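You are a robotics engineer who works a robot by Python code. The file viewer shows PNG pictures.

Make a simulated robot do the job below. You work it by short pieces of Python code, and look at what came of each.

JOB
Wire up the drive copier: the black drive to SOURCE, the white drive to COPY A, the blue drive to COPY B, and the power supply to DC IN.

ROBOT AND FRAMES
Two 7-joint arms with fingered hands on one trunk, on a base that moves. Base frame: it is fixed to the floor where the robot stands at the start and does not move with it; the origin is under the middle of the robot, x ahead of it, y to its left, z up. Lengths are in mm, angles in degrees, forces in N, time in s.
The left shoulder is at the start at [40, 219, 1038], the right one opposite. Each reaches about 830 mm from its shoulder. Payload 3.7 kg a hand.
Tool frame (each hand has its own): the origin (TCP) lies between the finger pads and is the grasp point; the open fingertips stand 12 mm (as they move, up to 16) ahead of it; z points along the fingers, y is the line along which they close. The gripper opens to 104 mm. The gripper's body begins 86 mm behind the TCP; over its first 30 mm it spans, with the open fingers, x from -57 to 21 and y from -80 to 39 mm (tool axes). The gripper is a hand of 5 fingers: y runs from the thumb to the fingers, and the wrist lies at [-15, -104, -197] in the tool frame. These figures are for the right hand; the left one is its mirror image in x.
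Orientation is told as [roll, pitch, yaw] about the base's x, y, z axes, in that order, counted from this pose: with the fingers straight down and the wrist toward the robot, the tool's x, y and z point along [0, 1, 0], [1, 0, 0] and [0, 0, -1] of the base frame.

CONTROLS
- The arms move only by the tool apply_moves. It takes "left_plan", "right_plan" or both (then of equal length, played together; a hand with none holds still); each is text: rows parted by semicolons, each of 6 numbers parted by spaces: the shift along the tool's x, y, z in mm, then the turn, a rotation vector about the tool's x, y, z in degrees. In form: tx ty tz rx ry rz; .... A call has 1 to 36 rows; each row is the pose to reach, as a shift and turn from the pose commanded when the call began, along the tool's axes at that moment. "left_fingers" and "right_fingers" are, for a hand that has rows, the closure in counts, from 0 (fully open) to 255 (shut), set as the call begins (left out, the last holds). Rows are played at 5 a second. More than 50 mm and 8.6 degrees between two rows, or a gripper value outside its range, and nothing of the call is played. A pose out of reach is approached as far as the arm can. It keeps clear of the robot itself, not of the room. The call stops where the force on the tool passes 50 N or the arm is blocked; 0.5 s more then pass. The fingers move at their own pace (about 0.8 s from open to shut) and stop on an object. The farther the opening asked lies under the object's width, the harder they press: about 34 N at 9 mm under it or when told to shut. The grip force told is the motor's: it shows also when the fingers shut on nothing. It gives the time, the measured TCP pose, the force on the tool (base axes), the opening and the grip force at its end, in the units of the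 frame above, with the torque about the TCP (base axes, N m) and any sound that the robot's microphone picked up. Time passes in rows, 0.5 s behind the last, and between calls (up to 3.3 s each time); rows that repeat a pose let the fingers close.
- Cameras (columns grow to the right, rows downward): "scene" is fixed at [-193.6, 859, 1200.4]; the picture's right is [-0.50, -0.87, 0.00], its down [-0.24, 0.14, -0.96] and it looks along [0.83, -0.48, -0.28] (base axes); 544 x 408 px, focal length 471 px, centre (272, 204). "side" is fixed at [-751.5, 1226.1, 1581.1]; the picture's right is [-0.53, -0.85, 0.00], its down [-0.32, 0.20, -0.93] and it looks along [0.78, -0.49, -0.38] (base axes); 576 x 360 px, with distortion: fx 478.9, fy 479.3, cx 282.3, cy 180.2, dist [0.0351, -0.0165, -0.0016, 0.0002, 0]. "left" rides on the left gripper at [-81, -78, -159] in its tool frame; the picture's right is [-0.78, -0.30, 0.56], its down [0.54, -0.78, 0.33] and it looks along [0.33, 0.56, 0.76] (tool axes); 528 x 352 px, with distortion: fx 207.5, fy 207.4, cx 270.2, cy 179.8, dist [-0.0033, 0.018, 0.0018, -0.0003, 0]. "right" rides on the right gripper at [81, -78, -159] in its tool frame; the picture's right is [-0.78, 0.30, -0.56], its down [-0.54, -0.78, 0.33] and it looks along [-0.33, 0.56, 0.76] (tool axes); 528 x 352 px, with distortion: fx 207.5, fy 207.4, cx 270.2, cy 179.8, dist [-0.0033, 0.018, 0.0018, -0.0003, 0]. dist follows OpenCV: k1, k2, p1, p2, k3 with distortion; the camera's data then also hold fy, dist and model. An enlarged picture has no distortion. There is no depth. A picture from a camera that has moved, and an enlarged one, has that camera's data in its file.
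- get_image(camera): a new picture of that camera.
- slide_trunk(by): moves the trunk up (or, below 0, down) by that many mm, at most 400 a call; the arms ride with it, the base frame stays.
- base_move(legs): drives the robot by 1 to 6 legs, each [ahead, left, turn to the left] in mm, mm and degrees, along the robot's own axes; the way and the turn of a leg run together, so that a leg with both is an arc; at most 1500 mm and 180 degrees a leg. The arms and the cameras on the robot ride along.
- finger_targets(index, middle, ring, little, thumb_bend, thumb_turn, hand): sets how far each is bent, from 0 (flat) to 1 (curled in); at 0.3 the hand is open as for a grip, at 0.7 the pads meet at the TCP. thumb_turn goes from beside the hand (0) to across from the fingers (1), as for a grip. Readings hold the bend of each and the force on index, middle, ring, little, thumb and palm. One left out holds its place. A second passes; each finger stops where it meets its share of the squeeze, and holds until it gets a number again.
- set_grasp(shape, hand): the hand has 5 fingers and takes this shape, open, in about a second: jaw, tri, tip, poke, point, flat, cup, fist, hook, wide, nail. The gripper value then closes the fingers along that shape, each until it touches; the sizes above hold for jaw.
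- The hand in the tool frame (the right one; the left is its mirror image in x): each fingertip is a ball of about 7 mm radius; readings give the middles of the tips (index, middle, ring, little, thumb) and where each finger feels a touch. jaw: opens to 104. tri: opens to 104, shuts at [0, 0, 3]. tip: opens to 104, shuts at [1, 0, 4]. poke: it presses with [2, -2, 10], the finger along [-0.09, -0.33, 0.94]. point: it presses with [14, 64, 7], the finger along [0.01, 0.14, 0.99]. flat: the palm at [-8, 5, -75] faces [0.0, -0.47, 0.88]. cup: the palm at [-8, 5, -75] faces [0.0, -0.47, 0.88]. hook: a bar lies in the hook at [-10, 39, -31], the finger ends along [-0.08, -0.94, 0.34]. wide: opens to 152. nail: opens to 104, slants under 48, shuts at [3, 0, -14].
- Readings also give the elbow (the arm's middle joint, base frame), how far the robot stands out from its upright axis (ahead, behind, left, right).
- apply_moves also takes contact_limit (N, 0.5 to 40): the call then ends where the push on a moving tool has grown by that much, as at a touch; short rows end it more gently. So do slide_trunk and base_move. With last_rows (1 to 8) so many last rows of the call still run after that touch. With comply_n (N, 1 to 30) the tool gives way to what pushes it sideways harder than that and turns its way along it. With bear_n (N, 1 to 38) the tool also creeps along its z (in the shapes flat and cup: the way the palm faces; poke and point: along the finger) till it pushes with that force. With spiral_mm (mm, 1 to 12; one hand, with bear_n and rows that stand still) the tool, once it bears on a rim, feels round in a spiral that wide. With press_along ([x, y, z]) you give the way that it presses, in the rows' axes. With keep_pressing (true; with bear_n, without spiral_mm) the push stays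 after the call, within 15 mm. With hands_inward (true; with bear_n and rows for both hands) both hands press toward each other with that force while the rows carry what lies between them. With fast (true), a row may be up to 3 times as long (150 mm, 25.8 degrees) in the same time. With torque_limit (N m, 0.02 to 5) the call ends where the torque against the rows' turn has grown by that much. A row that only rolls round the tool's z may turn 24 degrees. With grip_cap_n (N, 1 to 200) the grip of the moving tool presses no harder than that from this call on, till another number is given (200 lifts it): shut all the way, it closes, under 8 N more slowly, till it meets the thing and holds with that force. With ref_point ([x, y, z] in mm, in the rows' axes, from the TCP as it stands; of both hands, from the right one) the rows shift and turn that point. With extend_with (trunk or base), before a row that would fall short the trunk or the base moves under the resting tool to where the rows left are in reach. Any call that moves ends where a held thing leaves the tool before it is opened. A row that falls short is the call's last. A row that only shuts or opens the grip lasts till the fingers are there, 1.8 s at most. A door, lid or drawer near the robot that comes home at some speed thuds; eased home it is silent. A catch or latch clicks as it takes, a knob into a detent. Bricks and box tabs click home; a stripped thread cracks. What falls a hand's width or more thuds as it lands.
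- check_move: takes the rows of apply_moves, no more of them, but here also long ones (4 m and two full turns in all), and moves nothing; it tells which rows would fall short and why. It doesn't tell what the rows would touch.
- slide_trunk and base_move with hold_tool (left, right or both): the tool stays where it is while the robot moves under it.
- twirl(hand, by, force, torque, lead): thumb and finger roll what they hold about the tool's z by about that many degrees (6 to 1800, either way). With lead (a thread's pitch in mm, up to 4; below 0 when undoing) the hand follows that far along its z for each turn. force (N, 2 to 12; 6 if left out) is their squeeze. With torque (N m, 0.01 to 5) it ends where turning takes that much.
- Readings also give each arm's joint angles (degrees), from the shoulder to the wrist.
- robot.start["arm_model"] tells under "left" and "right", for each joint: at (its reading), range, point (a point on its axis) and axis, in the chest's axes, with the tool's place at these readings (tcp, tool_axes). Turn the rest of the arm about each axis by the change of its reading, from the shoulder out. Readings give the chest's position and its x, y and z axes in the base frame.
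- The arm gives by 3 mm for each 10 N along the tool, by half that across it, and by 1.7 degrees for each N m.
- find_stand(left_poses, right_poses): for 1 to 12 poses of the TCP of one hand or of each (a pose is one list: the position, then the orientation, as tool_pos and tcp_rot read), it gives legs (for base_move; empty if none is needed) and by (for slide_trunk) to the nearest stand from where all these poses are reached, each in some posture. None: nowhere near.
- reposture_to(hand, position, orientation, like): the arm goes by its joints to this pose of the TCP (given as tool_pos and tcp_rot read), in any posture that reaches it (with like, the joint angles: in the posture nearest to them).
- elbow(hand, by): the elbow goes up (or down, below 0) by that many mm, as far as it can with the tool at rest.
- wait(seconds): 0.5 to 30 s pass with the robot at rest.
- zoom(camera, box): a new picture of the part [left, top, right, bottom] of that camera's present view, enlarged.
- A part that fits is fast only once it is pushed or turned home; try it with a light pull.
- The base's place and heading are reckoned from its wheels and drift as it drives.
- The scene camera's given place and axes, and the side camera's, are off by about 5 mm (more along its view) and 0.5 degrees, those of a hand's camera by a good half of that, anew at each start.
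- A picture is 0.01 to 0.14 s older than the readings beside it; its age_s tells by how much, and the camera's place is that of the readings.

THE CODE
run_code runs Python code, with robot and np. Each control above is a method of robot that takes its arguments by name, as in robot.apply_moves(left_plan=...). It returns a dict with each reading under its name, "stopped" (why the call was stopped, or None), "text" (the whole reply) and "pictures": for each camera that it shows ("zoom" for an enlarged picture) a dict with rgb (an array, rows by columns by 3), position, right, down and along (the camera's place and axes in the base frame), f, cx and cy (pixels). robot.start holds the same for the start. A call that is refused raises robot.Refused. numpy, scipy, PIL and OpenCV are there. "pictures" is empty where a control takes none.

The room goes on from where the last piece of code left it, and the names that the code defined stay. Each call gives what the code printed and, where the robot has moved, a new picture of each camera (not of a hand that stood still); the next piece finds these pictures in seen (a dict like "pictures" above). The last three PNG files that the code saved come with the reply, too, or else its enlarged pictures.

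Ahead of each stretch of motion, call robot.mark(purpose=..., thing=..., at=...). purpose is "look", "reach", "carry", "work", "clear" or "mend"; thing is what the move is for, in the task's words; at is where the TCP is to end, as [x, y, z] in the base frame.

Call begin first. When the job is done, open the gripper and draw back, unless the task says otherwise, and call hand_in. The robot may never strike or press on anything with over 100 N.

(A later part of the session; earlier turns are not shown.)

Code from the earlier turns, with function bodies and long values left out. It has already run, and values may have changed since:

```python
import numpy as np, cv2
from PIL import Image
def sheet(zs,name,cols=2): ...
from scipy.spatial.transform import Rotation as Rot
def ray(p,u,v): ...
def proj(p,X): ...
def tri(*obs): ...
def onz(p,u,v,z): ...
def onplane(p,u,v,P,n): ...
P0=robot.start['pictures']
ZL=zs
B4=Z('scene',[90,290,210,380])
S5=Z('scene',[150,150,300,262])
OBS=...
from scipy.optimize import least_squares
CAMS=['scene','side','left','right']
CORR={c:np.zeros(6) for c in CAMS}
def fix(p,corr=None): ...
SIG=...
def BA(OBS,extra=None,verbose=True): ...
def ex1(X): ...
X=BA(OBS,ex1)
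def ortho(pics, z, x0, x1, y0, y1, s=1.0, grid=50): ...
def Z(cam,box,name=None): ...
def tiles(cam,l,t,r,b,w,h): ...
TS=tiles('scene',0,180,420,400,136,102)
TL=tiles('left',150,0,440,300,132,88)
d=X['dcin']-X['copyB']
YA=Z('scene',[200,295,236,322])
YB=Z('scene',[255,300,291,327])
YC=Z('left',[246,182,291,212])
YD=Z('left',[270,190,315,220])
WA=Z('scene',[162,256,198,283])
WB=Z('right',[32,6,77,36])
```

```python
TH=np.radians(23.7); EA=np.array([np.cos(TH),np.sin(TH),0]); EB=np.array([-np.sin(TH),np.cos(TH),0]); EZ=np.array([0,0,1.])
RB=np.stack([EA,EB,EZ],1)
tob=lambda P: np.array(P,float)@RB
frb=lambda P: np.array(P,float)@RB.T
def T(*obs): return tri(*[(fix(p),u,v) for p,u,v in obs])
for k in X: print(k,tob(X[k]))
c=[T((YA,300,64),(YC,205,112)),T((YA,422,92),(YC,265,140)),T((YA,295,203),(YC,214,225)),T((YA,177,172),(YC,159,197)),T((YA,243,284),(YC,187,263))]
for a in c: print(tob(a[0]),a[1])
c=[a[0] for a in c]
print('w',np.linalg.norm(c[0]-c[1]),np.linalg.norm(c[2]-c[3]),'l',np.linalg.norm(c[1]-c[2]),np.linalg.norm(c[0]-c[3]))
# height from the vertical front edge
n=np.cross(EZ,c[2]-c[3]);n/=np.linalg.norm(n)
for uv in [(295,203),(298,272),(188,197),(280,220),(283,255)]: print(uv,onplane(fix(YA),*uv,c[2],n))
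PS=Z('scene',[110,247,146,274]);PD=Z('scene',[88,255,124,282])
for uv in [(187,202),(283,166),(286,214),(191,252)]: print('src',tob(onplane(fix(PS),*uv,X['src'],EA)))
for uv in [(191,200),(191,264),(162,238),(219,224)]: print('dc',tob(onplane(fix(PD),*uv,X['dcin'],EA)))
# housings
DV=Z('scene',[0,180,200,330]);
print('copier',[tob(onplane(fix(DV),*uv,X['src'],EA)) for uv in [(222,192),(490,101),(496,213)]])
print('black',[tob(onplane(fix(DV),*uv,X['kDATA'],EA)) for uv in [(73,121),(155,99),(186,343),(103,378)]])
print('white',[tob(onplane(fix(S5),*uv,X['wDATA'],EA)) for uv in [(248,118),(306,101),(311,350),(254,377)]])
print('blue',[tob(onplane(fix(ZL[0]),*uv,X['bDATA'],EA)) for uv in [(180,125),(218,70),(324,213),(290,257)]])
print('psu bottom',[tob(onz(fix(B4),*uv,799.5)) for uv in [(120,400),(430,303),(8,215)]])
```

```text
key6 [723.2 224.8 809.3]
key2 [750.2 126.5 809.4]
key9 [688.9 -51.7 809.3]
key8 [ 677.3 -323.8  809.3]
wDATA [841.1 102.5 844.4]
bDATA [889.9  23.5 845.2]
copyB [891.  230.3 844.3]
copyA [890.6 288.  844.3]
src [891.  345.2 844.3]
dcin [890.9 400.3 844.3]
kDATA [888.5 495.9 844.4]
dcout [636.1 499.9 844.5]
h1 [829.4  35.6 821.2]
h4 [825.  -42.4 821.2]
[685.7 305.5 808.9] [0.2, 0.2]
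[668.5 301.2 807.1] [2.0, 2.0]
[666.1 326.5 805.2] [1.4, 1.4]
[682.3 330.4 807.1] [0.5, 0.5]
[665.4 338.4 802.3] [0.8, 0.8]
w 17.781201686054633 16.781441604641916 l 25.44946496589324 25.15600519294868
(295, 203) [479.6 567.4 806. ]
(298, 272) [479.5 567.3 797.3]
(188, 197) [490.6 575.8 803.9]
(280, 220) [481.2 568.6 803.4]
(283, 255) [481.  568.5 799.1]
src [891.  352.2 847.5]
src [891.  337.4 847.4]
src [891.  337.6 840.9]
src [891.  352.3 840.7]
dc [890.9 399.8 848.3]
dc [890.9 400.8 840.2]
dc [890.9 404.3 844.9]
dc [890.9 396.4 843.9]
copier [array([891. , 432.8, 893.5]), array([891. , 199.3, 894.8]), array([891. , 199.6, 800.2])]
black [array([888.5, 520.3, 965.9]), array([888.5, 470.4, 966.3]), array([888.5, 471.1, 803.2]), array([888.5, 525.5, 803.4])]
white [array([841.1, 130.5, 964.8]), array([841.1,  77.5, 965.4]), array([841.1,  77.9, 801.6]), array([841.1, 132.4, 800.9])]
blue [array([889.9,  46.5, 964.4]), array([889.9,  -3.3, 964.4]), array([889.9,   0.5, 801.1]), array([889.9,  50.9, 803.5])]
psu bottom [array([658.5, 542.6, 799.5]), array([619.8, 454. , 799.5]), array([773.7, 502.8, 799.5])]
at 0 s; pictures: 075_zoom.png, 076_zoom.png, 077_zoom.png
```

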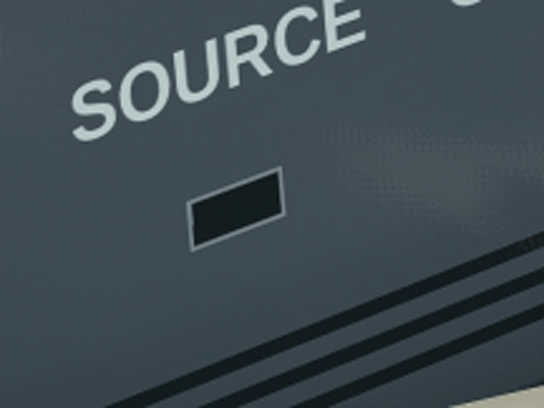

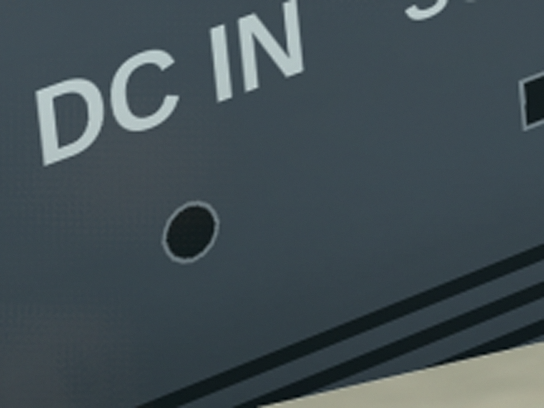

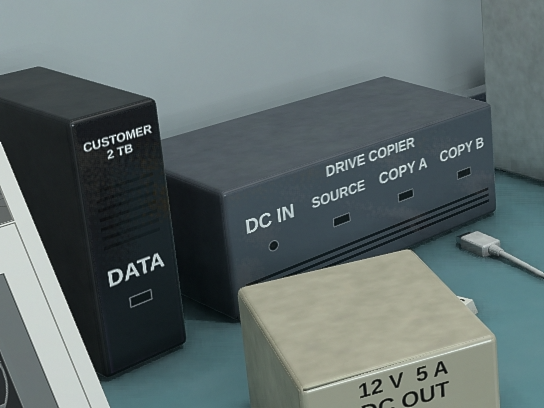

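```python
sheet([Z('scene',[335,10,505,138]),Z('scene',[340,75,420,135]),Z('scene',[400,85,480,145]),Z('left',[195,135,285,195])],'a.png')
sheet([Z('side',[250,170,576,360]),Z('side',[0,150,300,360]),Z('side',[300,20,576,240]),Z('left',[200,180,528,352])],'b.png')
TSd=tiles('side',0,130,400,360,144,90)
def orthob(pics,z,a0,a1,b0,b1,s=1.0,grid=50):
    ps=[]
    for p in pics:
        q=fix(p); q=dict(q); 
        for k in ('position','right','down','along'): q[k]=tob(q[k])
        q['cam']='none'; ps.append(q)
    return ortho(ps,z,a0,a1,b0,b1,s,grid)
CORR['none']=np.zeros(6)
A=orthob([P0['scene']]+TS,801,520,960,-380,700,1.3);B=orthob([P0['left']]+TL,801,520,960,-380,700,1.3)
Image.fromarray(np.vstack([A,B])).save('c.png')
```

```text
at 0 s; pictures: a.png, b.png, c.png
```

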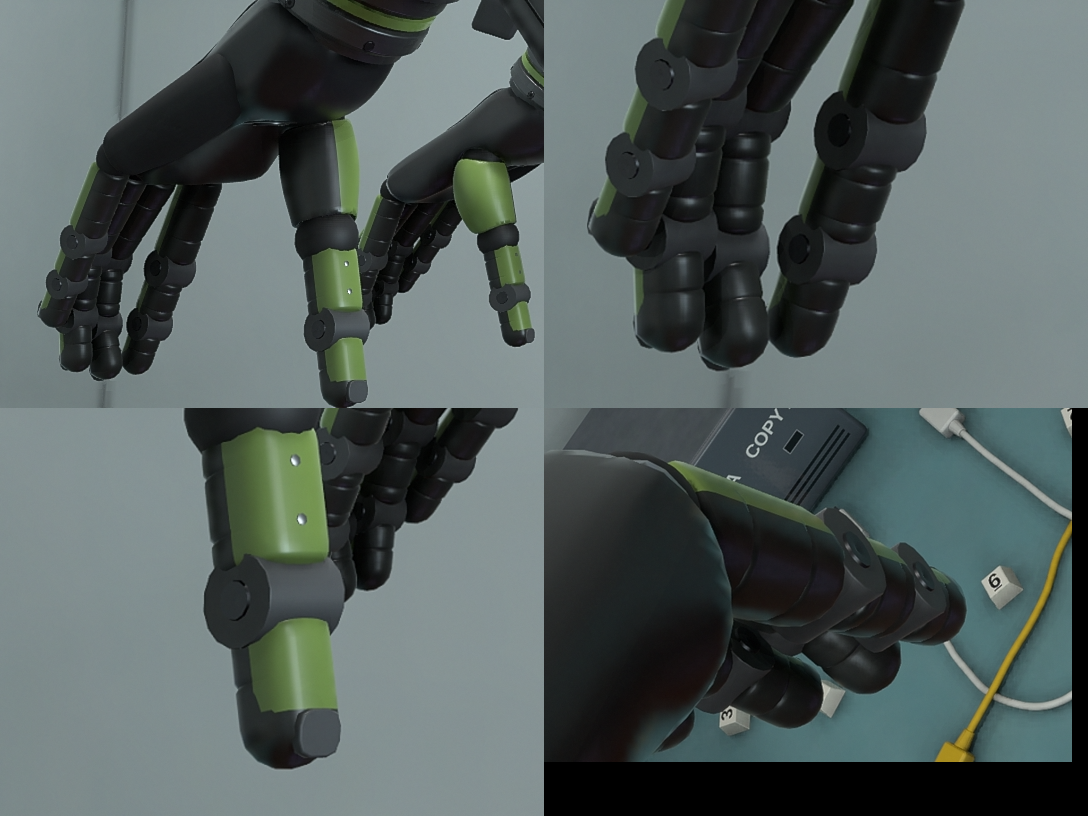

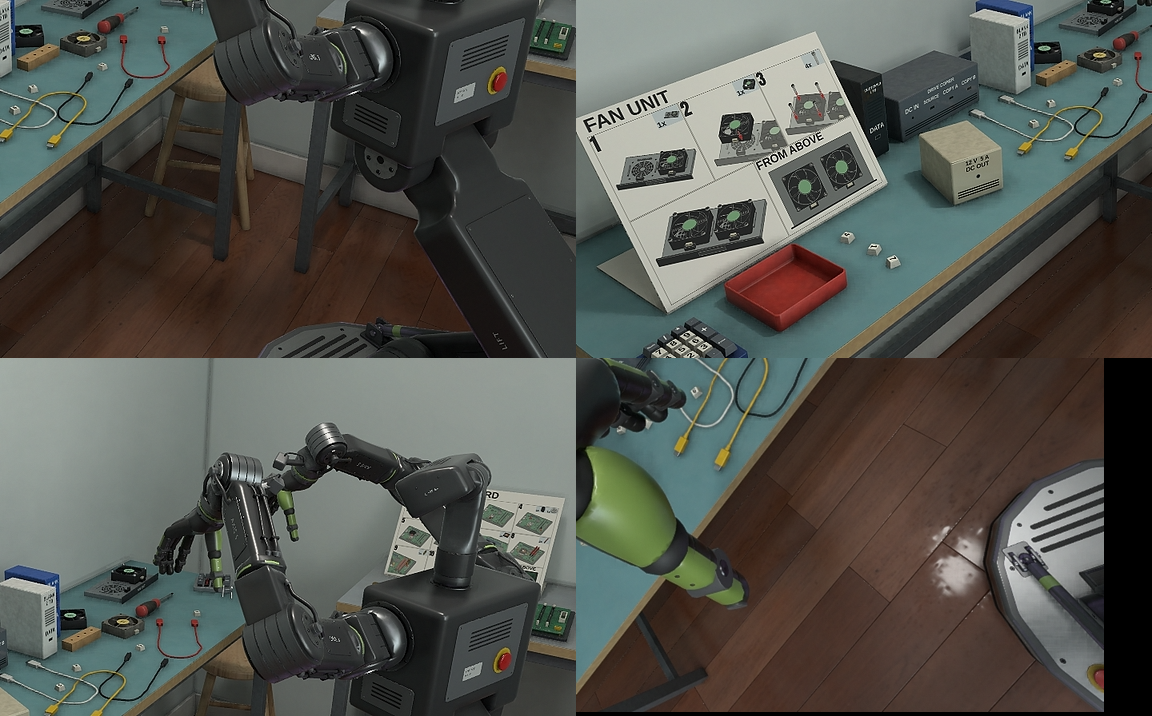

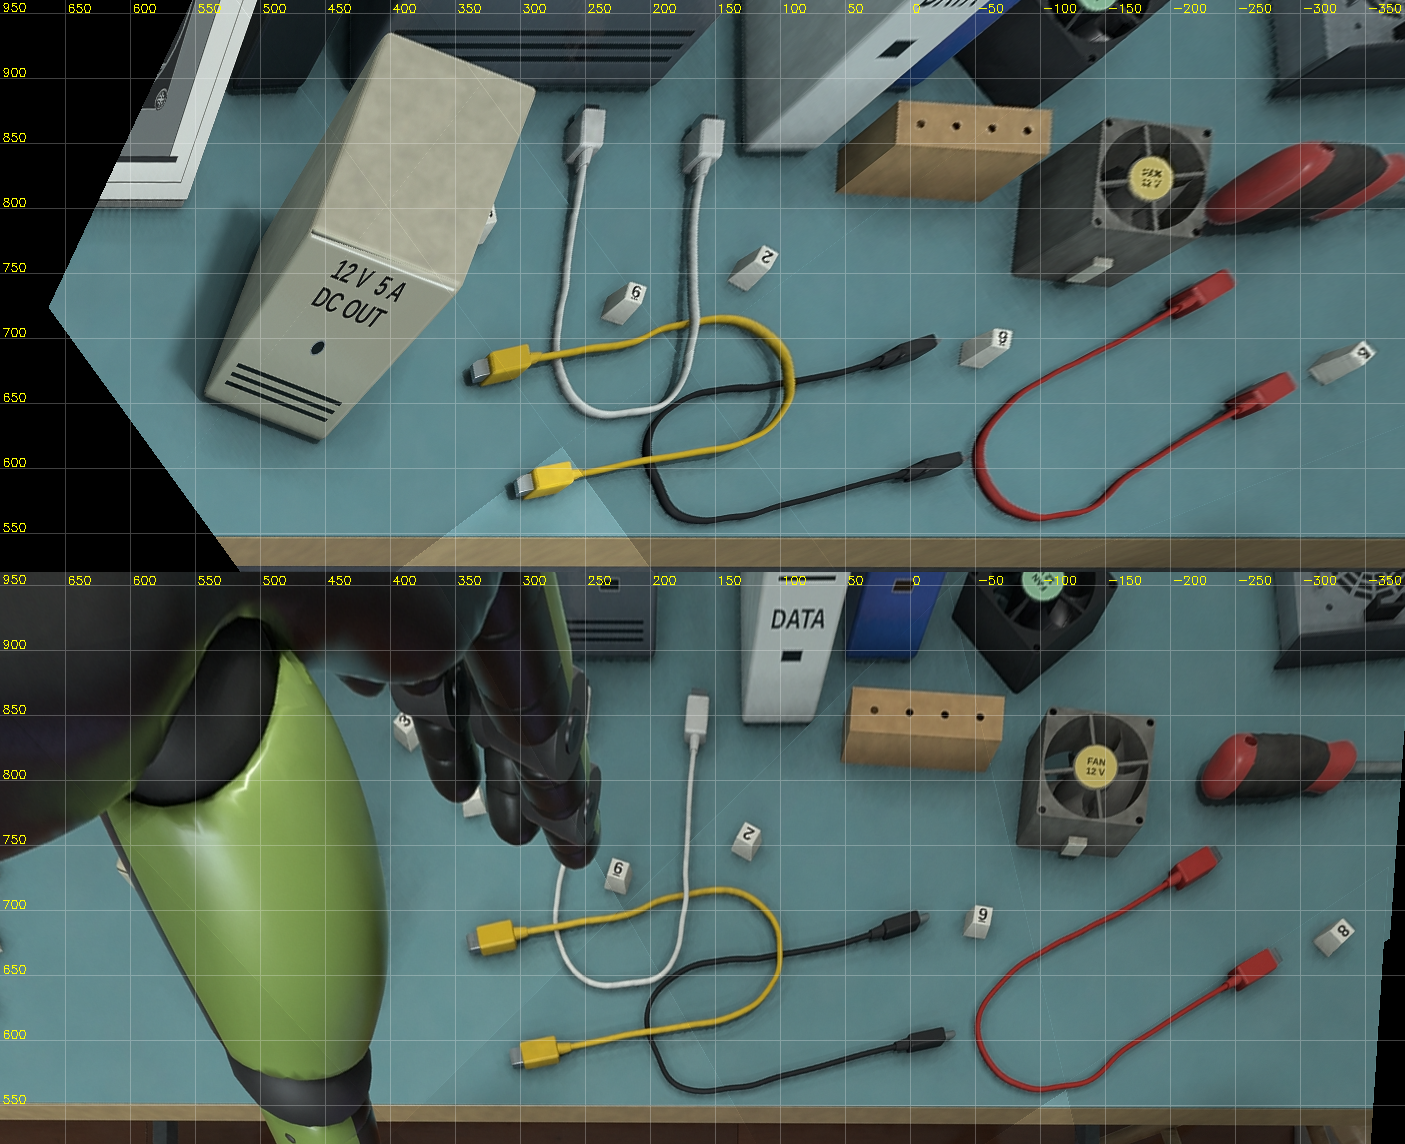

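```python
AM=robot.start['arm_model']
R0=np.array([[0,1,0],[1,0,0],[0,0,-1.]]).T
def rpy2R(r): return Rot.from_euler('xyz',r,degrees=True).as_matrix()@R0
def R2rpy(R): return Rot.from_matrix(R@R0.T).as_euler('xyz',degrees=True)
def rodr(a,t):
    K=np.array([[0,-a[2],a[1]],[a[2],0,-a[0]],[-a[1],a[0],0]]); return np.eye(3)+np.sin(t)*K+(1-np.cos(t))*K@K
for h in AM:
    AM[h]['ax']=[np.array(a)/np.linalg.norm(a) for a in AM[h]['axis']]; AM[h]['pt']=np.array(AM[h]['point'],float); AM[h]['rg']=np.array(AM[h]['range'],float)
def FK(h,q,jac=False):
    m=AM[h]; R=np.eye(3); t=np.zeros(3); pts=[];axs=[]
    for i in range(7):
        pts.append(R@m['pt'][i]+t); axs.append(R@m['ax'][i])
        Ri=rodr(m['ax'][i],np.radians(q[i]-m['at'][i])); ti=m['pt'][i]-Ri@m['pt'][i]
        t=R@ti+t; R=R@Ri
    p=R@np.array(m['tcp'])+t; Rt=R@np.array(m['tool_axes']).T
    if jac: return p,Rt,np.array(pts),np.array(axs)
    return p,Rt,np.array(pts)
def IK(h,p,R,q0,it=80,center=0.02):
    q=np.array(q0,float); rg=AM[h]['rg']; mid=rg.mean(1); half=(rg[:,1]-rg[:,0])/2
    for k in range(it):
        pp,RR,pts,axs=FK(h,q,True)
        e=np.r_[(p-pp)/300,Rot.from_matrix(R@RR.T).as_rotvec()]
        J=np.vstack([np.cross(axs,pp-pts).T/300,axs.T])
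        Ji=J.T@np.linalg.inv(J@J.T+1e-3*np.eye(6))
        g=-((q-mid)/half)**5*(center*10 if k<it-12 else 0)
        dq=Ji@e+(np.eye(7)-np.linalg.pinv(J)@J)@g
        dq*=min(1,0.3/max(1e-9,np.abs(dq).max()))
        q=np.clip(q+np.degrees(dq),rg[:,0]+1,rg[:,1]-1)
    pp,RR,pts=FK(h,q)
    return q,np.linalg.norm(p-pp),np.degrees(np.linalg.norm(Rot.from_matrix(R@RR.T).as_rotvec())),pts
def Rb(psi,tilt,h='left'):
    d=np.array([np.cos(np.radians(psi)),np.sin(np.radians(psi)),0]); t=np.radians(tilt)
    z=np.sin(t)*d-np.cos(t)*EZ; f=np.cos(t)*d+np.sin(t)*EZ
    x=-f if h=='left' else f
    return np.stack([x,np.cross(z,x),z],1)
POS=[('R1',(733,-215,808),-60),('hang',(700,-100,1290),-30),('hang2',(640,350,1290),0),('kD',(873,496,848),0),('tail',(600,352,808),-165),('mid',(720,350,980),-90),('src',(875,345,848),0),
('W1',(857,253,808),-6),('cA',(875,288,848),0),('W2',(848,166,808),-2),('wD',(825,102,848),0),('mid',(720,280,900),50),('Y1',(678,322,808),102),('mid',(720,200,900),50),('cB',(875,230,848),0),('mid',(700,260,900),50),('Y2',(590,287,808),100),('mid',(700,100,950),50),('bD',(874,23,848),0),
('K1',(689,7,808),-75),('dco',(621,505,848),-21),('Kt',(590,120,808),-90),('dci',(875,400,848),0)]
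def survey(a0,b0,hd,zc,POS,h='left',tilt=18,q=None,show=True):
    Rz=Rot.from_euler('z',hd,degrees=True).as_matrix()
    q=np.array(AM[h]['at']) if q is None else q; prev=None
    for n,p,psi in POS:
        steps=[(np.array(p,float),psi)] if prev is None else [(prev[0]+(np.array(p)-prev[0])*s,prev[1]+(psi-prev[1])*s) for s in (.25,.5,.75,1)]
        for pp,ps in steps:
            q,ep,er,pts=IK(h,Rz.T@(pp-[a0,b0,zc]),Rz.T@Rb(ps,tilt,h),q,it=40)
        prev=(np.array(p,float),psi)
        print(f'{n:6s}',np.round(q).astype(int),f'{ep:.0f} {er:.0f}','elbow',np.round(Rz@pts[3]+[a0,b0,zc]).astype(int))
survey(300,-60,0,1100,POS)
```

```text
R1     [-65 146  67 122  55 -93 171] 360 44 elbow [ 591  319 1210]
hang   [ -29  146   85   82  112 -112  136] 207 32 elbow [ 476  318 1339]
hang2  [   9  142   26   95  106 -107  106] 0 0 elbow [ 316  347 1355]
kD     [-63 134  22  71  78 -51 129] 0 0 elbow [ 549  381 1187]
tail   [-36 111  -5  92 -23  64  84] 0 0 elbow [ 423  453 1181]
mid    [ -6 140 -29 108  14  26 131] 0 0 elbow [ 384  369 1334]
src    [-65 142  34  86  73 -68 148] 1 0 elbow [ 579  344 1195]
W1     [-65 146  36  95  69 -69 160] 46 6 elbow [ 591  325 1201]
cA     [-65 146  38  88  75 -72 153] 16 2 elbow [ 591  324 1201]
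W2     [-65 146  46  96  73 -80 170] 112 15 elbow [ 591  322 1203]
wD     [-65 146  57  99  78 -92 171] 128 14 elbow [ 591  321 1206]
mid    [-47 146  22 105 115 -81 171] 32 20 elbow [ 549  328 1269]
Y1     [-59 146  -7  91 163 -63 171] 79 26 elbow [ 575  336 1218]
mid    [-49 146  30 106 120 -80 171] 40 28 elbow [ 553  326 1265]
cB     [-65 146  44  89  75 -79 158] 58 8 elbow [ 591  323 1203]
mid    [-45 146  22 111 117 -78 171] 34 24 elbow [ 541  328 1279]
Y2     [-51 146  -9 115 163 -46 171] 59 34 elbow [ 555  337 1252]
mid    [-40 146  36 108 134 -79 171] 47 38 elbow [ 524  324 1299]
bD     [-65 146  60  88  81 -93 171] 229 26 elbow [ 591  320 1208]
K1     [-65 146  45 136  30 -70 153] 86 12 elbow [ 591  323 1203]
dco    [-27  45  48 121  34 -85  64] 0 0 elbow [252 391 904]
Kt     [-21  47  -4 143  29 -75  52] 69 10 elbow [282 390 893]
dci    [ 51  47 -40  82  20 -99 108] 0 0 elbow [525 380 971]
at 0 s; pictures: none, as the robot has not moved
```

```python
rng=np.random.default_rng(0)
def sols(h,p,R,n=14):
    out=[]
    for i in range(n):
        rg=AM[h]['rg']; q0=rg[:,0]+(rg[:,1]-rg[:,0])*(0.15+0.7*rng.random(7))
        q,ep,er,pts=IK(h,p,R,q0,it=60)
        if ep<1 and er<.5 and not any(np.abs(q-o[0]).max()<25 for o in out): out.append((q,pts))
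    return out
def survey2(a0,b0,hd,zc,POS,h='left',tilt=18):
    Rz=Rot.from_euler('z',hd,degrees=True).as_matrix()
    for n,p,psi in POS:
        ss=sols(h,Rz.T@(np.array(p,float)-[a0,b0,zc]),Rz.T@Rb(psi,tilt,h))
        print(n)
        for q,pts in ss: print('    ',np.round(q).astype(int),'elbow',np.round(Rz@pts[3]+[a0,b0,zc]).astype(int))
import time;t=time.time()
survey2(300,-60,0,1100,[p for p in POS if p[0] not in('mid','W1','cA','dci')])
print(time.time()-t)
```

```text
R1
     [  91  -13 -112   90 -126   86  -32] elbow [ 645   67 1100]
     [  34  -18  -59   90  -18 -106   91] elbow [514  44 860]
hang
     [ 154   -5 -101   63  112 -113  122] elbow [ 483  107 1381]
     [ 155   -6 -104   63  -66  112  -58] elbow [ 476  105 1384]
hang2
     [   9  141   26   95  106 -107  106] elbow [ 316  347 1354]
     [ 114  -17   38   95 -107 -106    1] elbow [ 613   73 1240]
     [ 10 142  24  95 -73 106 -74] elbow [ 314  344 1357]
kD
     [-63 135  20  71  80 -50 129] elbow [ 551  377 1190]
     [ 50  10  34  71 -39 -81  53] elbow [587 224 913]
     [ 48  50 -30  71  19 -89  95] elbow [510 393 973]
     [ 108    4  136   71   25   18 -117] elbow [ 644  195 1185]
     [  86   61  -98   71 -129   74  -63] elbow [ 512  424 1088]
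     [ 72  60 -75  71  42 -79 111] elbow [ 507  423 1052]
tail
     [ 108   15  130   92 -118  -88 -158] elbow [ 632  251 1184]
     [ 38  88 -56  92 -51  78 104] elbow [ 367  473 1084]
     [103  11 124  92  69  94  19] elbow [ 644  231 1158]
     [-36 111  -5  92 -23  64  84] elbow [ 423  453 1181]
     [ 77  88 -98  92 -49  77 103] elbow [ 370  473 1092]
src
     [ 43  -5  21  86 -47 -92  62] elbow [569 139 881]
     [  45   -9   27   86  127   88 -121] elbow [575 115 891]
     [  93   50 -107   86 -126   87  -42] elbow [ 558  388 1107]
     [ -63  144   30   86 -105   65  -31] elbow [ 582  336 1203]
W2
     [  31  -12   -4   92  -49 -104   82] elbow [516  89 845]
     [  90   30 -111   92 -121   96  -19] elbow [ 625  297 1097]
     [  70   32  -83   92   39 -110  148] elbow [ 605  307 1010]
wD
     [ 103   18 -120   94 -105   95   -9] elbow [ 642  239 1158]
     [  32  -20  -10   94  -57 -112   83] elbow [516  46 861]
     [ 32 -22  -8  94 120 110 -98] elbow [512  36 863]
     [  85   24  -96   94   57 -113  163] elbow [ 637  266 1072]
Y1
     [  89   52 -109   83  106 -108 -131] elbow [ 550  396 1091]
     [  92   51 -115   83  -72  106   48] elbow [ 553  393 1102]
     [ 96 -21 121  83  43  82 -28] elbow [ 641   58 1122]
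cB
     [  95   36 -111   88 -120   93  -29] elbow [ 607  329 1119]
     [  82   38  -91   88   48 -103  144] elbow [ 599  337 1065]
     [  40  -11    6   88  -50 -101   74] elbow [554 101 873]
     [  40  -15   11   88  125   97 -109] elbow [553  79 879]
Y2
     [-60 138  23 109 -55  78  51] elbow [ 558  363 1207]
     [  85   62 -105  109  105 -106 -116] elbow [ 507  427 1082]
     [  90   61 -112  109  -73  103   63] elbow [ 511  425 1095]
bD
     [  97    3 -116   70 -103   97  -17] elbow [ 656  154 1133]
     [  45  -21  -18   70  -47 -114  101] elbow [561  37 907]
     [  80    6  -88   70   49 -113  154] elbow [ 653  173 1047]
K1
     [ 44  37 -69 134  18 -95  99] elbow [530 334 918]
     [   6    3  -28  134   -8 -100   46] elbow [391 167 788]
     [  74   39 -100  134 -154   86  -58] elbow [ 586  343 1026]
dco
     [-27  44  48 121  34 -85  64] elbow [253 390 904]
     [ -39   51   50  121 -142   79 -107] elbow [232 415 950]
     [ -31  145  -49  121  -20  -28 -139] elbow [ 480  351 1310]
     [ 92   2 106 121 -41 -71 -62] elbow [ 656  189 1107]
     [ 82   0  99 121 142  78 127] elbow [ 653  177 1052]
Kt
15.106925010681152
at 0 s; pictures: none, as the robot has not moved
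```

```python
F1=Z('side',[250,170,576,360]); F2=Z('side',[0,150,300,360]); F3=Z('left',[200,180,528,352])
print(F1['rgb'].shape,F3['rgb'].shape)
for n,uv in [('stool l',(150,214)),('stool r',(243,231)),('bench front leg',(220,258)),('t2 leg',(300,271)),('bench back leg',(95,218))]: print(n,tob(onz(fix(F1),*uv,0)),onz(fix(F1),*uv,0))
print('t2 corner',tob(onz(fix(P0['scene']),503,210,800)),onz(fix(P0['scene']),503,210,800), onz(fix(P0['scene']),530,178,800),onz(fix(P0['scene']),544,217,800))
print('bench right corner',tob(onz(fix(P0['scene']),452,202,799)))
print('left leg',tob(onz(fix(P0['left']),275,337,0)))
print('base', T((P0['left'],470,264),(P0['right'],52,329)))
for uv in [(452,260),(460,232),(478,219),(505,210),(470,305)]: print(onz(fix(P0['left']),*uv,200))
print('poster',[tob(onz(fix(F2),*uv,799)) for uv in [(311,186),(92,312)]])
p0=onz(fix(F2),311,186,799); print('poster top right',tob(onplane(fix(F2),240,31,p0,EB)))
Image.fromarray(Z('right',[0,150,330,352])['rgb']).save('a.png')
```

```text
(358, 576, 3) (354, 528, 3)
stool l [ 871.9 -677.5    0. ] [1070.7 -269.9    0. ]
stool r [ 585.9 -758.5    0. ] [ 841.3 -459.     0. ]
bench front leg [ 588.7 -591.5    0. ] [ 776.8 -305.     0. ]
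t2 leg [ 369.8 -665.7    0. ] [ 606.2 -460.9    0. ]
bench back leg [1007.5 -558.6    0. ] [1147.1 -106.5    0. ]
t2 corner [ 398.  -613.4  800. ] [ 611.  -401.7  800. ] [ 822.2 -874.7  800. ] [ 510.6 -439.3  800. ]
bench right corner [ 545.3 -616.9  799. ]
left leg [ 610.2 1056.5    0. ]
base (array([153.8, 171.6, 237.2]), [2.3, 2.3])
[179.8 202.6 200. ]
[254.1 118.6 200. ]
[272.1  44.6 200. ]
[267.9 -34.7 200. ]
[ 45.3 249.6 200. ]
poster [array([801.6, 560.9, 799. ]), array([810.1, 975.6, 799. ])]
poster top right [ 946.2  560.9 1067.4]
at 0 s; pictures: a.png
```

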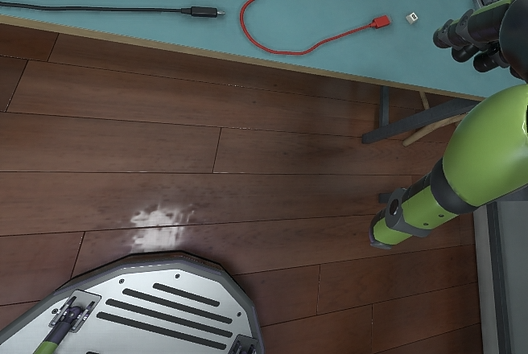

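```python
POS=[('R1',(733,-215,808),-60,15),('hang',(680,-150,1290),-70,35),('hang2',(620,370,1290),-90,35),('lay',(760,420,1050),-40,15),('kD',(873,496,848),0,15),('mid',(720,380,980),-60,15),('tail',(620,340,808),-110,15),('mid',(720,350,980),-60,15),('src',(875,345,848),0,15),
('W1',(857,253,808),-6,15),('W2',(848,166,808),-2,15),('wD',(825,102,848),0,15),('mid',(720,280,900),50,15),('Y1',(678,322,808),102,15),('mid',(720,200,900),50,15),('cB',(875,230,848),0,15),('mid',(700,260,900),50,15),('Y2',(590,287,808),100,15),('mid',(700,100,950),50,15),('bD',(874,23,848),0,15),
('K2',(600,-12,808),-75,15),('dco',(621,505,848),-21,15),('Kt',(590,120,808),-90,15),('dci',(875,400,848),0,15)]
def survey(a0,b0,hd,zc,POS,q,h='left'):
    Rz=Rot.from_euler('z',hd,degrees=True).as_matrix(); prev=None; rg=AM[h]['rg']
    for n,p,psi,tilt in POS:
        cur=np.r_[p,psi,tilt].astype(float)
        for s in ((1,) if prev is None else (.25,.5,.75,1)):
            c=cur if prev is None else prev+(cur-prev)*s
            q,ep,er,pts=IK(h,Rz.T@(c[:3]-[a0,b0,zc]),Rz.T@Rb(c[3],c[4],h),q,it=25,center=0.006)
        prev=cur
        print(f'{n:6s}',np.round(q).astype(int),f'err {ep:.0f} {er:.0f} margin {min((q-rg[:,0]).min(),(rg[:,1]-q).min()):.0f}','elbow',np.round(Rz@pts[3]+[a0,b0,zc]).astype(int))
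print('B');survey(330,-160,0,1130,POS,[80,10,-100,90,-126,86,-32])
print('A');survey(330,-160,0,1130,POS,[40,10,-60,90,-18,-100,91])
```

```text
B
R1     [  86    2 -113  110 -135   92  -29] err 0 0 margin 23 elbow [ 687   51 1103]
hang   [139  32 -75 112 -81  91 -61] err 0 0 margin 24 elbow [ 550  208 1345]
hang2  [ 148   78  -80   56  -73  114 -169] err 27 7 margin 1 elbow [ 411  364 1204]
lay    [ 107   94  -87   96 -110   77 -124] err 0 0 margin 38 elbow [ 368  375 1133]
kD     [  81   63  -97   55 -125   62  -78] err 0 0 margin 39 elbow [ 529  331 1105]
mid    [  87  105  -81  106  -96   57 -142] err 0 0 margin 30 elbow [ 305  368 1139]
tail   [ 152  128 -136   93  -88   80 -171] err 32 48 margin 1 elbow [294 315 961]
mid    [ 113  106 -101  112 -104   65 -137] err 0 0 margin 32 elbow [ 311  368 1102]
src    [  86   61 -103   82 -130   79  -54] err 0 0 margin 34 elbow [ 541  325 1116]
W1     [  82   57 -104   94 -135   83  -42] err 0 0 margin 29 elbow [ 556  313 1100]
W2     [  84   46 -108   98 -130   93  -28] err 0 0 margin 22 elbow [ 602  272 1102]
wD     [  94   38 -113  104 -118   99  -16] err 0 0 margin 16 elbow [ 631  239 1141]
mid    [ 106   62 -119  105  -99  111    5] err 0 0 margin 4 elbow [ 530  329 1167]
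Y1     [  88   62 -114   79  -80  104   32] err 0 0 margin 11 elbow [ 532  330 1118]
mid    [ 106   51 -119  108  -89  110   18] err 0 0 margin 5 elbow [ 576  294 1180]
cB     [  96   49 -118   91 -122   85  -35] err 0 0 margin 29 elbow [ 591  285 1147]
mid    [ 104   63 -116  111  -98  113   10] err 0 0 margin 2 elbow [ 527  332 1162]
Y2     [  87   76 -113  105  -84  102   44] err 0 0 margin 13 elbow [ 466  360 1119]
mid    [ 113   37 -117  112  -71  111   33] err 0 0 margin 4 elbow [ 616  235 1225]
bD     [  99   18 -122   87 -105   91  -15] err 0 0 margin 24 elbow [ 674  141 1171]
K2     [  95   38 -146  143 -163   90  -24] err 81 15 margin 1 elbow [ 628  242 1139]
dco    [  80  114 -103  102 -127   41  -95] err 0 0 margin 33 elbow [ 262  356 1146]
Kt     [  82  106 -126  143 -161   34 -105] err 22 3 margin 1 elbow [ 298  367 1130]
dci    [  84   63 -100   75 -129   73  -62] err 0 0 margin 35 elbow [ 529  332 1112]
A
R1     [  29   -1  -61  110  -14 -111   90] err 0 0 margin 4 elbow [530  36 857]
hang   [ 118  -22   13  111 -133 -114  -39] err 349 71 margin 1 elbow [ 623  -58 1285]
hang2  [ 162   26   99   56 -118 -114  -55] err 1 0 margin 1 elbow [ 461  211 1394]
lay    [120   3  99  96 -81 -63 -52] err 0 0 margin 26 elbow [ 644   93 1288]
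kD     [ 81  10  96  55 -89 -42  31] err 0 0 margin 33 elbow [ 674  134 1080]
mid    [104   5  94 106 -63 -89 -78] err 0 0 margin 26 elbow [ 675  104 1206]
tail   [  94   25  119   96  -77  -97 -137] err 0 0 margin 18 elbow [ 650  207 1143]
mid    [118   2 104 112 -71 -75 -84] err 0 0 margin 25 elbow [ 652   87 1274]
src    [  93  -14  112   82 -101  -30   33] err 0 0 margin 9 elbow [ 682   -3 1137]
W1     [ 99 -22 130  94 -95 -14  21] err 7 1 margin 1 elbow [ 668  -48 1167]
W2     [ 107  -22  143   99 -150  -11   84] err 69 11 margin 1 elbow [ 661  -51 1201]
wD     [ 119  -22  146  110 -163  -15  105] err 143 24 margin 1 elbow [ 640  -52 1259]
mid    [ 115  -22  131  105 -157  -43  111] err 12 2 margin 1 elbow [ 648  -48 1244]
Y1     [  80  -10  102   79 -122  -86  133] err 0 0 margin 13 elbow [ 681   21 1074]
mid    [ 124  -22  146  108 -163  -46  129] err 26 12 margin 1 elbow [ 628  -52 1282]
cB     [ 108  -22  136   91 -147  -17   73] err 10 1 margin 1 elbow [ 659  -49 1209]
mid    [ 120  -22  138  111 -163  -39  118] err 13 3 margin 1 elbow [ 636  -50 1268]
Y2     [  90  -18  116  105 -126  -66  125] err 0 0 margin 5 elbow [ 677  -23 1121]
mid    [ 140  -22  146  117 -163  -56  137] err 106 29 margin 1 elbow [ 576  -52 1347]
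bD     [ 116  -22  146   98 -163  -29  116] err 196 34 margin 1 elbow [ 645  -52 1248]
K2     [ 103  -22  146  143 -163   99   64] err 264 44 margin 1 elbow [ 664  -52 1183]
dco    [  20   22   70  104 -163   93  171] err 43 17 margin 1 elbow [474 193 863]
Kt     [ -13   -8   45  143 -140  105  160] err 12 3 margin 1 elbow [311  26 820]
dci    [  70  -21   79  118 -163   62  171] err 279 73 margin 1 elbow [ 656  -40 1032]
at 0 s; pictures: none, as the robot has not moved
```

```python
def sub1(w,u,v):
    u=u-w*(u@w); v=v-w*(v@w); return np.arctan2(w@np.cross(u,v),u@v)
def dec3(ws,R):
    w1,w2,w3=ws; v=R@w3; u=w3; c=w1@w2
    al=(c*(w2@u)-w1@v)/(c*c-1); be=(c*(w1@v)-w2@u)/(c*c-1); cr=np.cross(w1,w2)
    g2=(1-al*al-be*be-2*al*be*c)/(cr@cr); out=[]
    if g2<0: return out
    for g in (np.sqrt(g2),-np.sqrt(g2)):
        z=al*w1+be*w2+g*cr; t2=sub1(w2,u,z); t1=sub1(w1,z,v)
        R3=(rodr(w1,t1)@rodr(w2,t2)).T@R; p=np.cross(w3,w2); out.append(np.degrees([t1,t2,sub1(w3,p,R3@p)]))
    return out
def allsol(h,p,R,nphi=36):
    m=AM[h]; S=m['pt'][1]; W0=m['pt'][5]; T0=np.array(m['tool_axes']).T; U,_,Vt=np.linalg.svd(T0);T0=U@Vt
    Rw=R@T0.T; W=p+Rw@(W0-np.array(m['tcp'])); d=np.linalg.norm(W-S)
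    if 'tab' not in m:
        q4=np.linspace(12,144,200); m['tab']=(q4,np.array([np.linalg.norm(rodr(m['ax'][3],np.radians(a-m['at'][3]))@(W0-m['pt'][3])+m['pt'][3]-S) for a in q4]))
    q4s,ds=m['tab']
    if d>ds.max() or d<ds.min(): return np.zeros((0,11))
    q4=np.interp(d,ds[::-1],q4s[::-1]); R4=rodr(m['ax'][3],np.radians(q4-m['at'][3])); v0=R4@(W0-m['pt'][3])+m['pt'][3]-S
    n=(W-S)/d; v0/=np.linalg.norm(v0); ax=np.cross(v0,n); Ra=rodr(ax/np.linalg.norm(ax),np.arccos(np.clip(v0@n,-1,1))); out=[]
    for phi in np.arange(nphi)*2*np.pi/nphi:
        Rs=rodr(n,phi)@Ra; E=S+Rs@(m['pt'][3]-S)
        ww=dec3(m['ax'][4:],(Rs@R4).T@Rw)
        for s in dec3(m['ax'][:3],Rs):
            for w in ww:
                q=(np.r_[s,q4-m['at'][3],w]+m['at']+180)%360-180
                mg=min((q-m['rg'][:,0]).min(),(m['rg'][:,1]-q).min())
                if mg>0: out.append(np.r_[q,mg,E])
    return np.array(out).reshape(-1,11)
def dp(stand,way,h='left',n=4,q0=None):
    a0,b0,hd,zc=stand; Rz=Rot.from_euler('z',hd,degrees=True).as_matrix(); L=[]; way=np.array(way,float)
    pts=[way[0]]+[way[i]+(way[i+1]-way[i])*s for i in range(len(way)-1) for s in np.arange(1,n+1)/n]
    for c in pts:
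        s=allsol(h,Rz.T@(c[:3]-[a0,b0,zc]),Rz.T@Rb(c[3],c[4],h))
        E=s[:,8:]@Rz.T+[a0,b0,zc]; sg=1 if h=='left' else -1
        ok=((E[:,2]>930)|(E[:,0]<470))&((s[:,8]>200)|(sg*s[:,9]>240))
        L.append(s[ok])
    res={}
    if any(len(l)==0 for l in L): return res
    for fam,sel in (('A',L[0][:,5]<0),('B',L[0][:,5]>0)):
        val=np.where(sel,L[0][:,7],-1); bp=[]
        for i in range(1,len(L)):
            D=np.abs(L[i][:,None,:7]-L[i-1][None,:,:7]); cand=np.where(D.max(2)<40,np.minimum(val[None],L[i][:,7:8])-1e-4*D.sum(2),-1)
            bp.append(cand.argmax(1)); val=cand.max(1)
        j=val.argmax(); v=val[j]; path=[L[-1][j]]
        for i in range(len(L)-2,-1,-1): j=bp[i][j]; path.append(L[i][j])
        res[fam]=(v,np.array(path[::-1])[::n])
    return res
OPS={'red1':[(733,-215,808,-60,15),(680,-150,1290,-60,35),(620,370,1290,-60,35),(760,420,1050,-30,15),(873,496,848,0,15)],
'red2':[(620,340,808,-110,15),(720,350,980,-60,15),(875,345,848,0,15)],
'w':[(857,253,808,-6,15),(848,166,808,-2,15),(825,102,848,0,15)],
'y1':[(678,322,808,102,15),(720,200,900,50,15),(875,230,848,0,15)],
'y2':[(590,287,808,100,15),(680,100,950,50,15),(874,23,848,0,15)],
'k1':[(689,7,808,-75,15),(640,250,900,-60,15),(621,505,848,-21,15)],
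'k2':[(590,120,808,-90,15),(700,300,950,-45,15),(875,400,848,0,15)]}
t=time.time()
for st in [(330,-160,0,1130),(280,-100,0,1130),(300,-30,0,1130),(260,-120,20,1130),(270,-60,-15,1130),(280,-100,0,1220),(280,-100,0,1040)]:
    print(st,{k:{f:int(v[0]) for f,v in dp(st,w).items()} for k,w in OPS.items()})
print(time.time()-t)
```

```text
(330, -160, 0, 1130) {'red1': {'A': -1, 'B': -1}, 'red2': {'A': 28, 'B': 1}, 'w': {'A': 10, 'B': 20}, 'y1': {'A': -1, 'B': 10}, 'y2': {'A': -1, 'B': 9}, 'k1': {}, 'k2': {}}
(280, -100, 0, 1130) {'red1': {'A': 2, 'B': 2}, 'red2': {'A': 29, 'B': 16}, 'w': {'A': 10, 'B': 23}, 'y1': {'A': -1, 'B': 12}, 'y2': {'A': -1, 'B': 14}, 'k1': {'A': 1, 'B': 1}, 'k2': {}}
(300, -30, 0, 1130) {'red1': {'A': -1, 'B': -1}, 'red2': {'A': 15, 'B': 15}, 'w': {'A': 4, 'B': 21}, 'y1': {'A': -1, 'B': 13}, 'y2': {'A': -1, 'B': 15}, 'k1': {}, 'k2': {}}
(260, -120, 20, 1130) {'red1': {}, 'red2': {}, 'w': {'A': 19, 'B': 19}, 'y1': {}, 'y2': {}, 'k1': {'A': 21, 'B': 19}, 'k2': {}}
(270, -60, -15, 1130) {'red1': {'A': -1, 'B': -1}, 'red2': {'A': 19, 'B': 16}, 'w': {'A': 4, 'B': 18}, 'y1': {'A': -1, 'B': 8}, 'y2': {'A': -1, 'B': 12}, 'k1': {}, 'k2': {}}
(280, -100, 0, 1220) {'red1': {'A': 7, 'B': 7}, 'red2': {'A': 30, 'B': 9}, 'w': {'A': 13, 'B': 25}, 'y1': {'A': -1, 'B': 17}, 'y2': {'A': -1, 'B': 16}, 'k1': {'A': 9, 'B': -1}, 'k2': {'A': 10, 'B': 9}}
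(280, -100, 0, 1040) {'red1': {'A': 4, 'B': 4}, 'red2': {'A': 18, 'B': -1}, 'w': {'A': 13, 'B': 19}, 'y1': {'A': -1, 'B': 7}, 'y2': {'A': -1, 'B': 7}, 'k1': {}, 'k2': {}}
28.979809999465942
at 0 s; pictures: none, as the robot has not moved
```

```python
OPS['red1']=[(733,-215,808,-60,15),(680,-130,1270,-45,45),(630,360,1270,-30,45),(760,420,1050,-15,25),(873,496,848,0,15)]
OPS['red2']=[(620,340,808,-110,15),(720,350,980,-60,15),(875,345,848,0,15)]
OPS['k1']=[(689,7,808,-75,15),(640,250,880,-50,15),(621,505,848,-21,15)]
for st in [(265,-110,5,1200),(250,-110,0,1200),(250,-110,10,1200),(280,-130,10,1200),(270,-140,0,1200)]:
    print(st,{k:{f:int(v[0]) for f,v in dp(st,w).items()} for k,w in OPS.items()})
st=(265,-110,5,1200)
for k in OPS:
    r=dp(st,OPS[k]); print(k); 
    if 'B' in r: print(np.round(r['B'][1]).astype(int))
```

```text
(265, -110, 5, 1200) {'red1': {}, 'red2': {'A': 37, 'B': -1}, 'w': {'A': 19, 'B': 25}, 'y1': {'A': -1, 'B': 16}, 'y2': {'A': -1, 'B': 15}, 'k1': {'A': 14, 'B': 1}, 'k2': {'A': 13, 'B': 13}}
(250, -110, 0, 1200) {'red1': {}, 'red2': {'A': 37, 'B': 8}, 'w': {'A': 17, 'B': 27}, 'y1': {'A': 0, 'B': 14}, 'y2': {'A': -1, 'B': 15}, 'k1': {'A': 13, 'B': 1}, 'k2': {'A': 13, 'B': 13}}
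(250, -110, 10, 1200) {'red1': {}, 'red2': {'A': 30, 'B': -1}, 'w': {'A': 23, 'B': 26}, 'y1': {'A': -1, 'B': 13}, 'y2': {}, 'k1': {'A': 19, 'B': 6}, 'k2': {'A': -1, 'B': -1}}
(280, -130, 10, 1200) {'red1': {}, 'red2': {'A': 41, 'B': -1}, 'w': {'A': 20, 'B': 26}, 'y1': {'A': -1, 'B': 17}, 'y2': {'A': -1, 'B': 15}, 'k1': {'A': 16, 'B': 1}, 'k2': {'A': 15, 'B': 15}}
(270, -140, 0, 1200) {'red1': {}, 'red2': {'A': 38, 'B': 16}, 'w': {'A': 17, 'B': 25}, 'y1': {'A': 1, 'B': 15}, 'y2': {'A': -1, 'B': 13}, 'k1': {'A': 12, 'B': -1}, 'k2': {'A': 12, 'B': 12}}
red1
red2
[[  -8   60    2   88  -87   58  146   26   38  492 -158]
 [  30   78  -28  107   60  -61   57   37   93  525  -56]
 [  59   31  -58   53   21  -81  110   34  288  364 -133]]
w
[[  78   29 -112   64 -129   72  -42   35  319  356  -64]
 [  77   20 -108   65 -129   82  -33   33  335  308  -76]
 [  89   12 -122   73 -113   85  -21   25  353  269  -17]]
y1
[[  83   31 -128   48  -64   95   23   19  315  368  -46]
 [  98   25 -125   82  -85   99   13   16  333  337   29]
 [  89   20 -127   60 -111   72  -38   20  343  312  -17]]
y2
[[  88   45 -128   83  -72   88   41   19  275  430  -20]
 [ 108   14 -127   91  -69   98   26   17  341  277   85]
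 [  84   -6 -122   44 -107   84  -32   17  350  165  -44]]
k1
[[  84   32 -127  116 -161   62  -48    3  316  369  -41]
 [  10   75  -33  130 -154   68  -83   10   72  520  -88]
 [ -16   57   17   98 -150   64 -107   14   12  487 -164]]
k2
[[ -17   34   -6  130 -151   64 -154   13  -18  392 -258]
 [  17   64  -16  120 -143   81 -102   21  102  500 -131]
 [  67   34  -73   44 -146   72  -70   18  292  381 -102]]
at 0 s; pictures: none, as the robot has not moved
```

```python
st=(270,-110,3,1210)
Rz=Rot.from_euler('z',st[2],degrees=True).as_matrix()
for p in [(733,-215,808),(680,-130,1050),(660,-150,1270),(630,100,1290),(630,360,1280),(760,420,1050)]:
    print(p)
    for tilt in (15,35,55):
        row=[]
        for psi in (-150,-120,-90,-60,-30,0):
            s=allsol('left',Rz.T@(np.array(p,float)-[st[0],st[1],st[3]]),Rz.T@Rb(psi,tilt),24)
            s=s[(s[:,8]>200)|(s[:,9]>240)]
            row.append('%3d/%3d'%(max(s[s[:,5]<0,7],default=-1),max(s[s[:,5]>0,7],default=-1)))
        print('  ',tilt,' '.join(row))
```

```text
(733, -215, 808)
   15  30/ 13  33/ 27  28/ 18  18/ 15   5/  5  -1/ -1
   35  25/ 24  37/ 36  37/ -1  27/ 10  12/  7  -1/ -1
   55  -1/ -1  36/ 31  41/ 15  30/ 14   7/  6  -1/ -1
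(680, -130, 1050)
   15  39/  8  26/ 26  21/ 21  26/ 26   7/ 17  -1/ 10
   35  50/ 19  29/ 29  14/ 14  13/ 13   6/ 18   6/  6
   55  40/ 19  33/ 33  13/ 13   6/  6  10/ 10   1/  1
(660, -150, 1270)
   15  41/ 16  41/ 41  31/ 31  25/ 25   9/  9   0/  0
   35  36/ 19  39/ 39  28/ 28  28/ 28   9/ 18  -1/  0
   55  33/ 23  36/ 36  18/ 18  13/ 13  -1/ 19   0/  0
(630, 100, 1290)
   15  23/ 13  30/ 19  27/ 27  18/ 18  11/ 11   7/  7
   35  17/ 15  32/ 22  25/ 25  14/ 14  13/ 13   2/  4
   55  15/ 10  28/ 27  22/ 22   5/  5  -1/ -1   1/  6
(630, 360, 1280)
   15   5/  8  23/ 26  32/ 19  31/ 31  23/ 23  15/ 15
   35  -1/ -1  10/ 15  28/ 16  41/ 38  28/ 28  22/ 22
   55  -1/ -1   1/  3  24/ 13  40/ 37  20/ 20  10/ 10
(760, 420, 1050)
   15  -1/ -1  33/ 34  53/ 32  50/ 34  37/ 37  27/ 27
   35  -1/ -1  -1/ -1  42/ 24  59/ 32  41/ 41  31/ 29
   55  -1/ -1  -1/ -1  25/ 23  57/ 32  39/ 35  29/  5
at 0 s; pictures: none, as the robot has not moved
```

```python
from scipy.spatial.transform import Slerp
LAST=dict(robot.start)
def note(r):
    for k,v in r.items():
        if k not in('pictures',): LAST[k]=v
    for c,p in r.get('pictures',{}).items(): p['cam']=c
    return r
CMD={h:(np.array(LAST[h+'_tool_pos'],float),rpy2R(LAST[h+'_tcp_rot'])) for h in('left','right')}
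def meas(h='left'): return np.array(LAST[h+'_tool_pos'],float),rpy2R(LAST[h+'_tcp_rot'])
def rows_from(base,poses):
    p0,Ra=base; out=[]
    for p,R in poses:
        out.append(' '.join('%.2f'%v for v in np.r_[Ra.T@(p-p0),np.degrees(Rot.from_matrix(Ra.T@R).as_rotvec())]))
    return '; '.join(out)
def smooth_path(start,way,step=40,rstep=7,n=None,ease=True):
    # rounded path through poses, eased at both ends
    P=[start[0]]+[w[0] for w in way]; Rs=Rot.from_matrix([start[1]]+[w[1] for w in way])
    seg=[max(np.linalg.norm(P[i+1]-P[i])/step,np.degrees((Rs[i].inv()*Rs[i+1]).magnitude())/rstep,1e-3) for i in range(len(way))]
    s=np.r_[0,np.cumsum(seg)]
    from scipy.interpolate import PchipInterpolator
    fp=PchipInterpolator(s,np.array(P)); fr=Slerp(s,Rs)
    N=n or max(1,int(np.ceil(s[-1])))
    while True:
        t=np.arange(0,N+1)/N
        if ease and N>3:
            ra=min(0.3,2.5/N); v=np.minimum(1,np.minimum((t[1:]-.5/N)/ra,(1-t[1:]+.5/N)/ra)*0.85+0.15); t=np.r_[0,np.cumsum(v)]/v.sum()
        u=np.clip(t*s[-1],0,s[-1]); pp=fp(u); rr=fr(u)
        dm=np.linalg.norm(np.diff(pp,axis=0),axis=1).max(); dr=np.degrees((rr[:-1].inv()*rr[1:]).magnitude()).max()
        if n or (dm<=min(49,step*1.15) and dr<=min(8.4,rstep*1.15)): break
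        N+=1
    return [(pp[i],rr[i].as_matrix()) for i in range(1,N+1)]
def show(r,h='left'):
    print('t',r['time'],'stopped',r['stopped'])
    for k in('tool_pos','tcp_rot','contact_force','torque','finger_gap','finger_force','finger forces','fingertips','joint angles','elbow'): print(' ',k,r.get(h+'_'+k))
robot.mark(purpose='clear',thing='idle right arm out of the work area',at=[300,-330,1080])
r=note(robot.set_grasp(shape='tip',hand='left')); show(r)
tgt=(np.array([300,-330,1080.]),rpy2R([0,0,45]))
pp=smooth_path(CMD['right'],[tgt]); print(len(pp))
rp=rows_from(CMD['right'],pp)
print(robot.check_move(right_plan=rp)['text'])
```

```text
t 0.9 stopped None
  tool_pos [252.9, 391.4, 1131.2]
  tcp_rot [-0.2, 0.0, 0.0]
  contact_force [-0.5, -0.6, -0.2]
  torque [0.01, 0.02, -0.02]
  finger_gap 103.4
  finger_force 0.1
  finger forces [0.0, 0.0, 0.1, 0.0, 0.0, 0.1]
  fingertips [[-0.1, 58.0, 3.4], [9.0, -3.1, -43.0], [24.8, -7.8, -51.4], [35.6, -9.8, -56.7], [-0.1, -59.5, 2.6]]
  joint angles [50.7, 118.8, -0.3, 115.2, 121.5, -90.6, 21.8]
  elbow [-64.4, 496.9, 1150.4]
11
right hand would fall short: row 11 (row 11: joint 6, 7 at its end (1 is at the shoulder); short by 4.0 mm and 1.0 degrees; another posture of the arm reaches the last pose; with extend_with the robot looks for a place from which the rows are in reach)
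right fingertips at the last pose, as now bent (base frame): [[337.0, -287.0, 1076.0], [349.0, -298.0, 1075.0], [361.0, -310.0, 1079.0], [370.0, -322.0, 1098.0], [258.0, -374.0, 1077.0]]
at 1 s; pictures: scene, side
```

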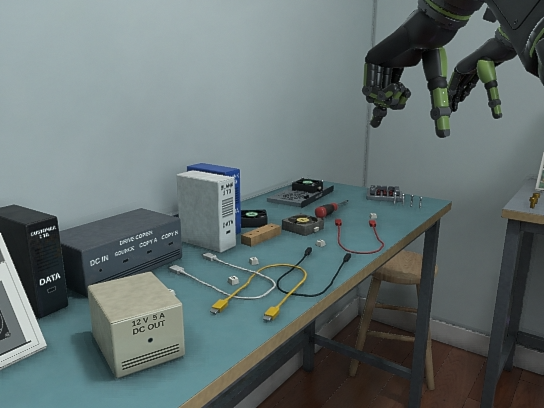

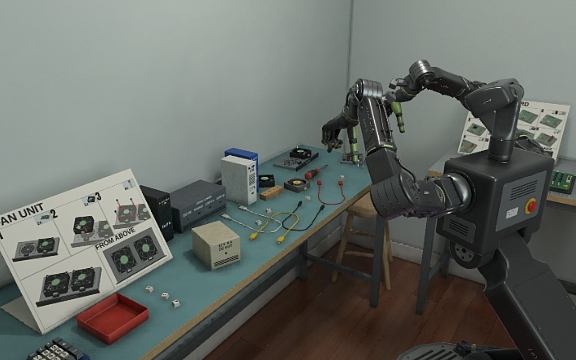

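```python
for P,yaw in [([320,-340,1080],30),([330,-340,1060],20),([330,-340,1040],35)]:
    pp=smooth_path(CMD['right'],[(np.array(P,float),rpy2R([0,0,yaw]))]); rp=rows_from(CMD['right'],pp)
    t=robot.check_move(right_plan=rp)['text']; print(P,yaw,t.split('\n')[0])
    if 'short' not in t.split('\n')[0] or 'no row' in t.split('\n')[0]: break
```

```text
[320, -340, 1080] 30 every row is in reach
at 1 s; pictures: scene, side
```

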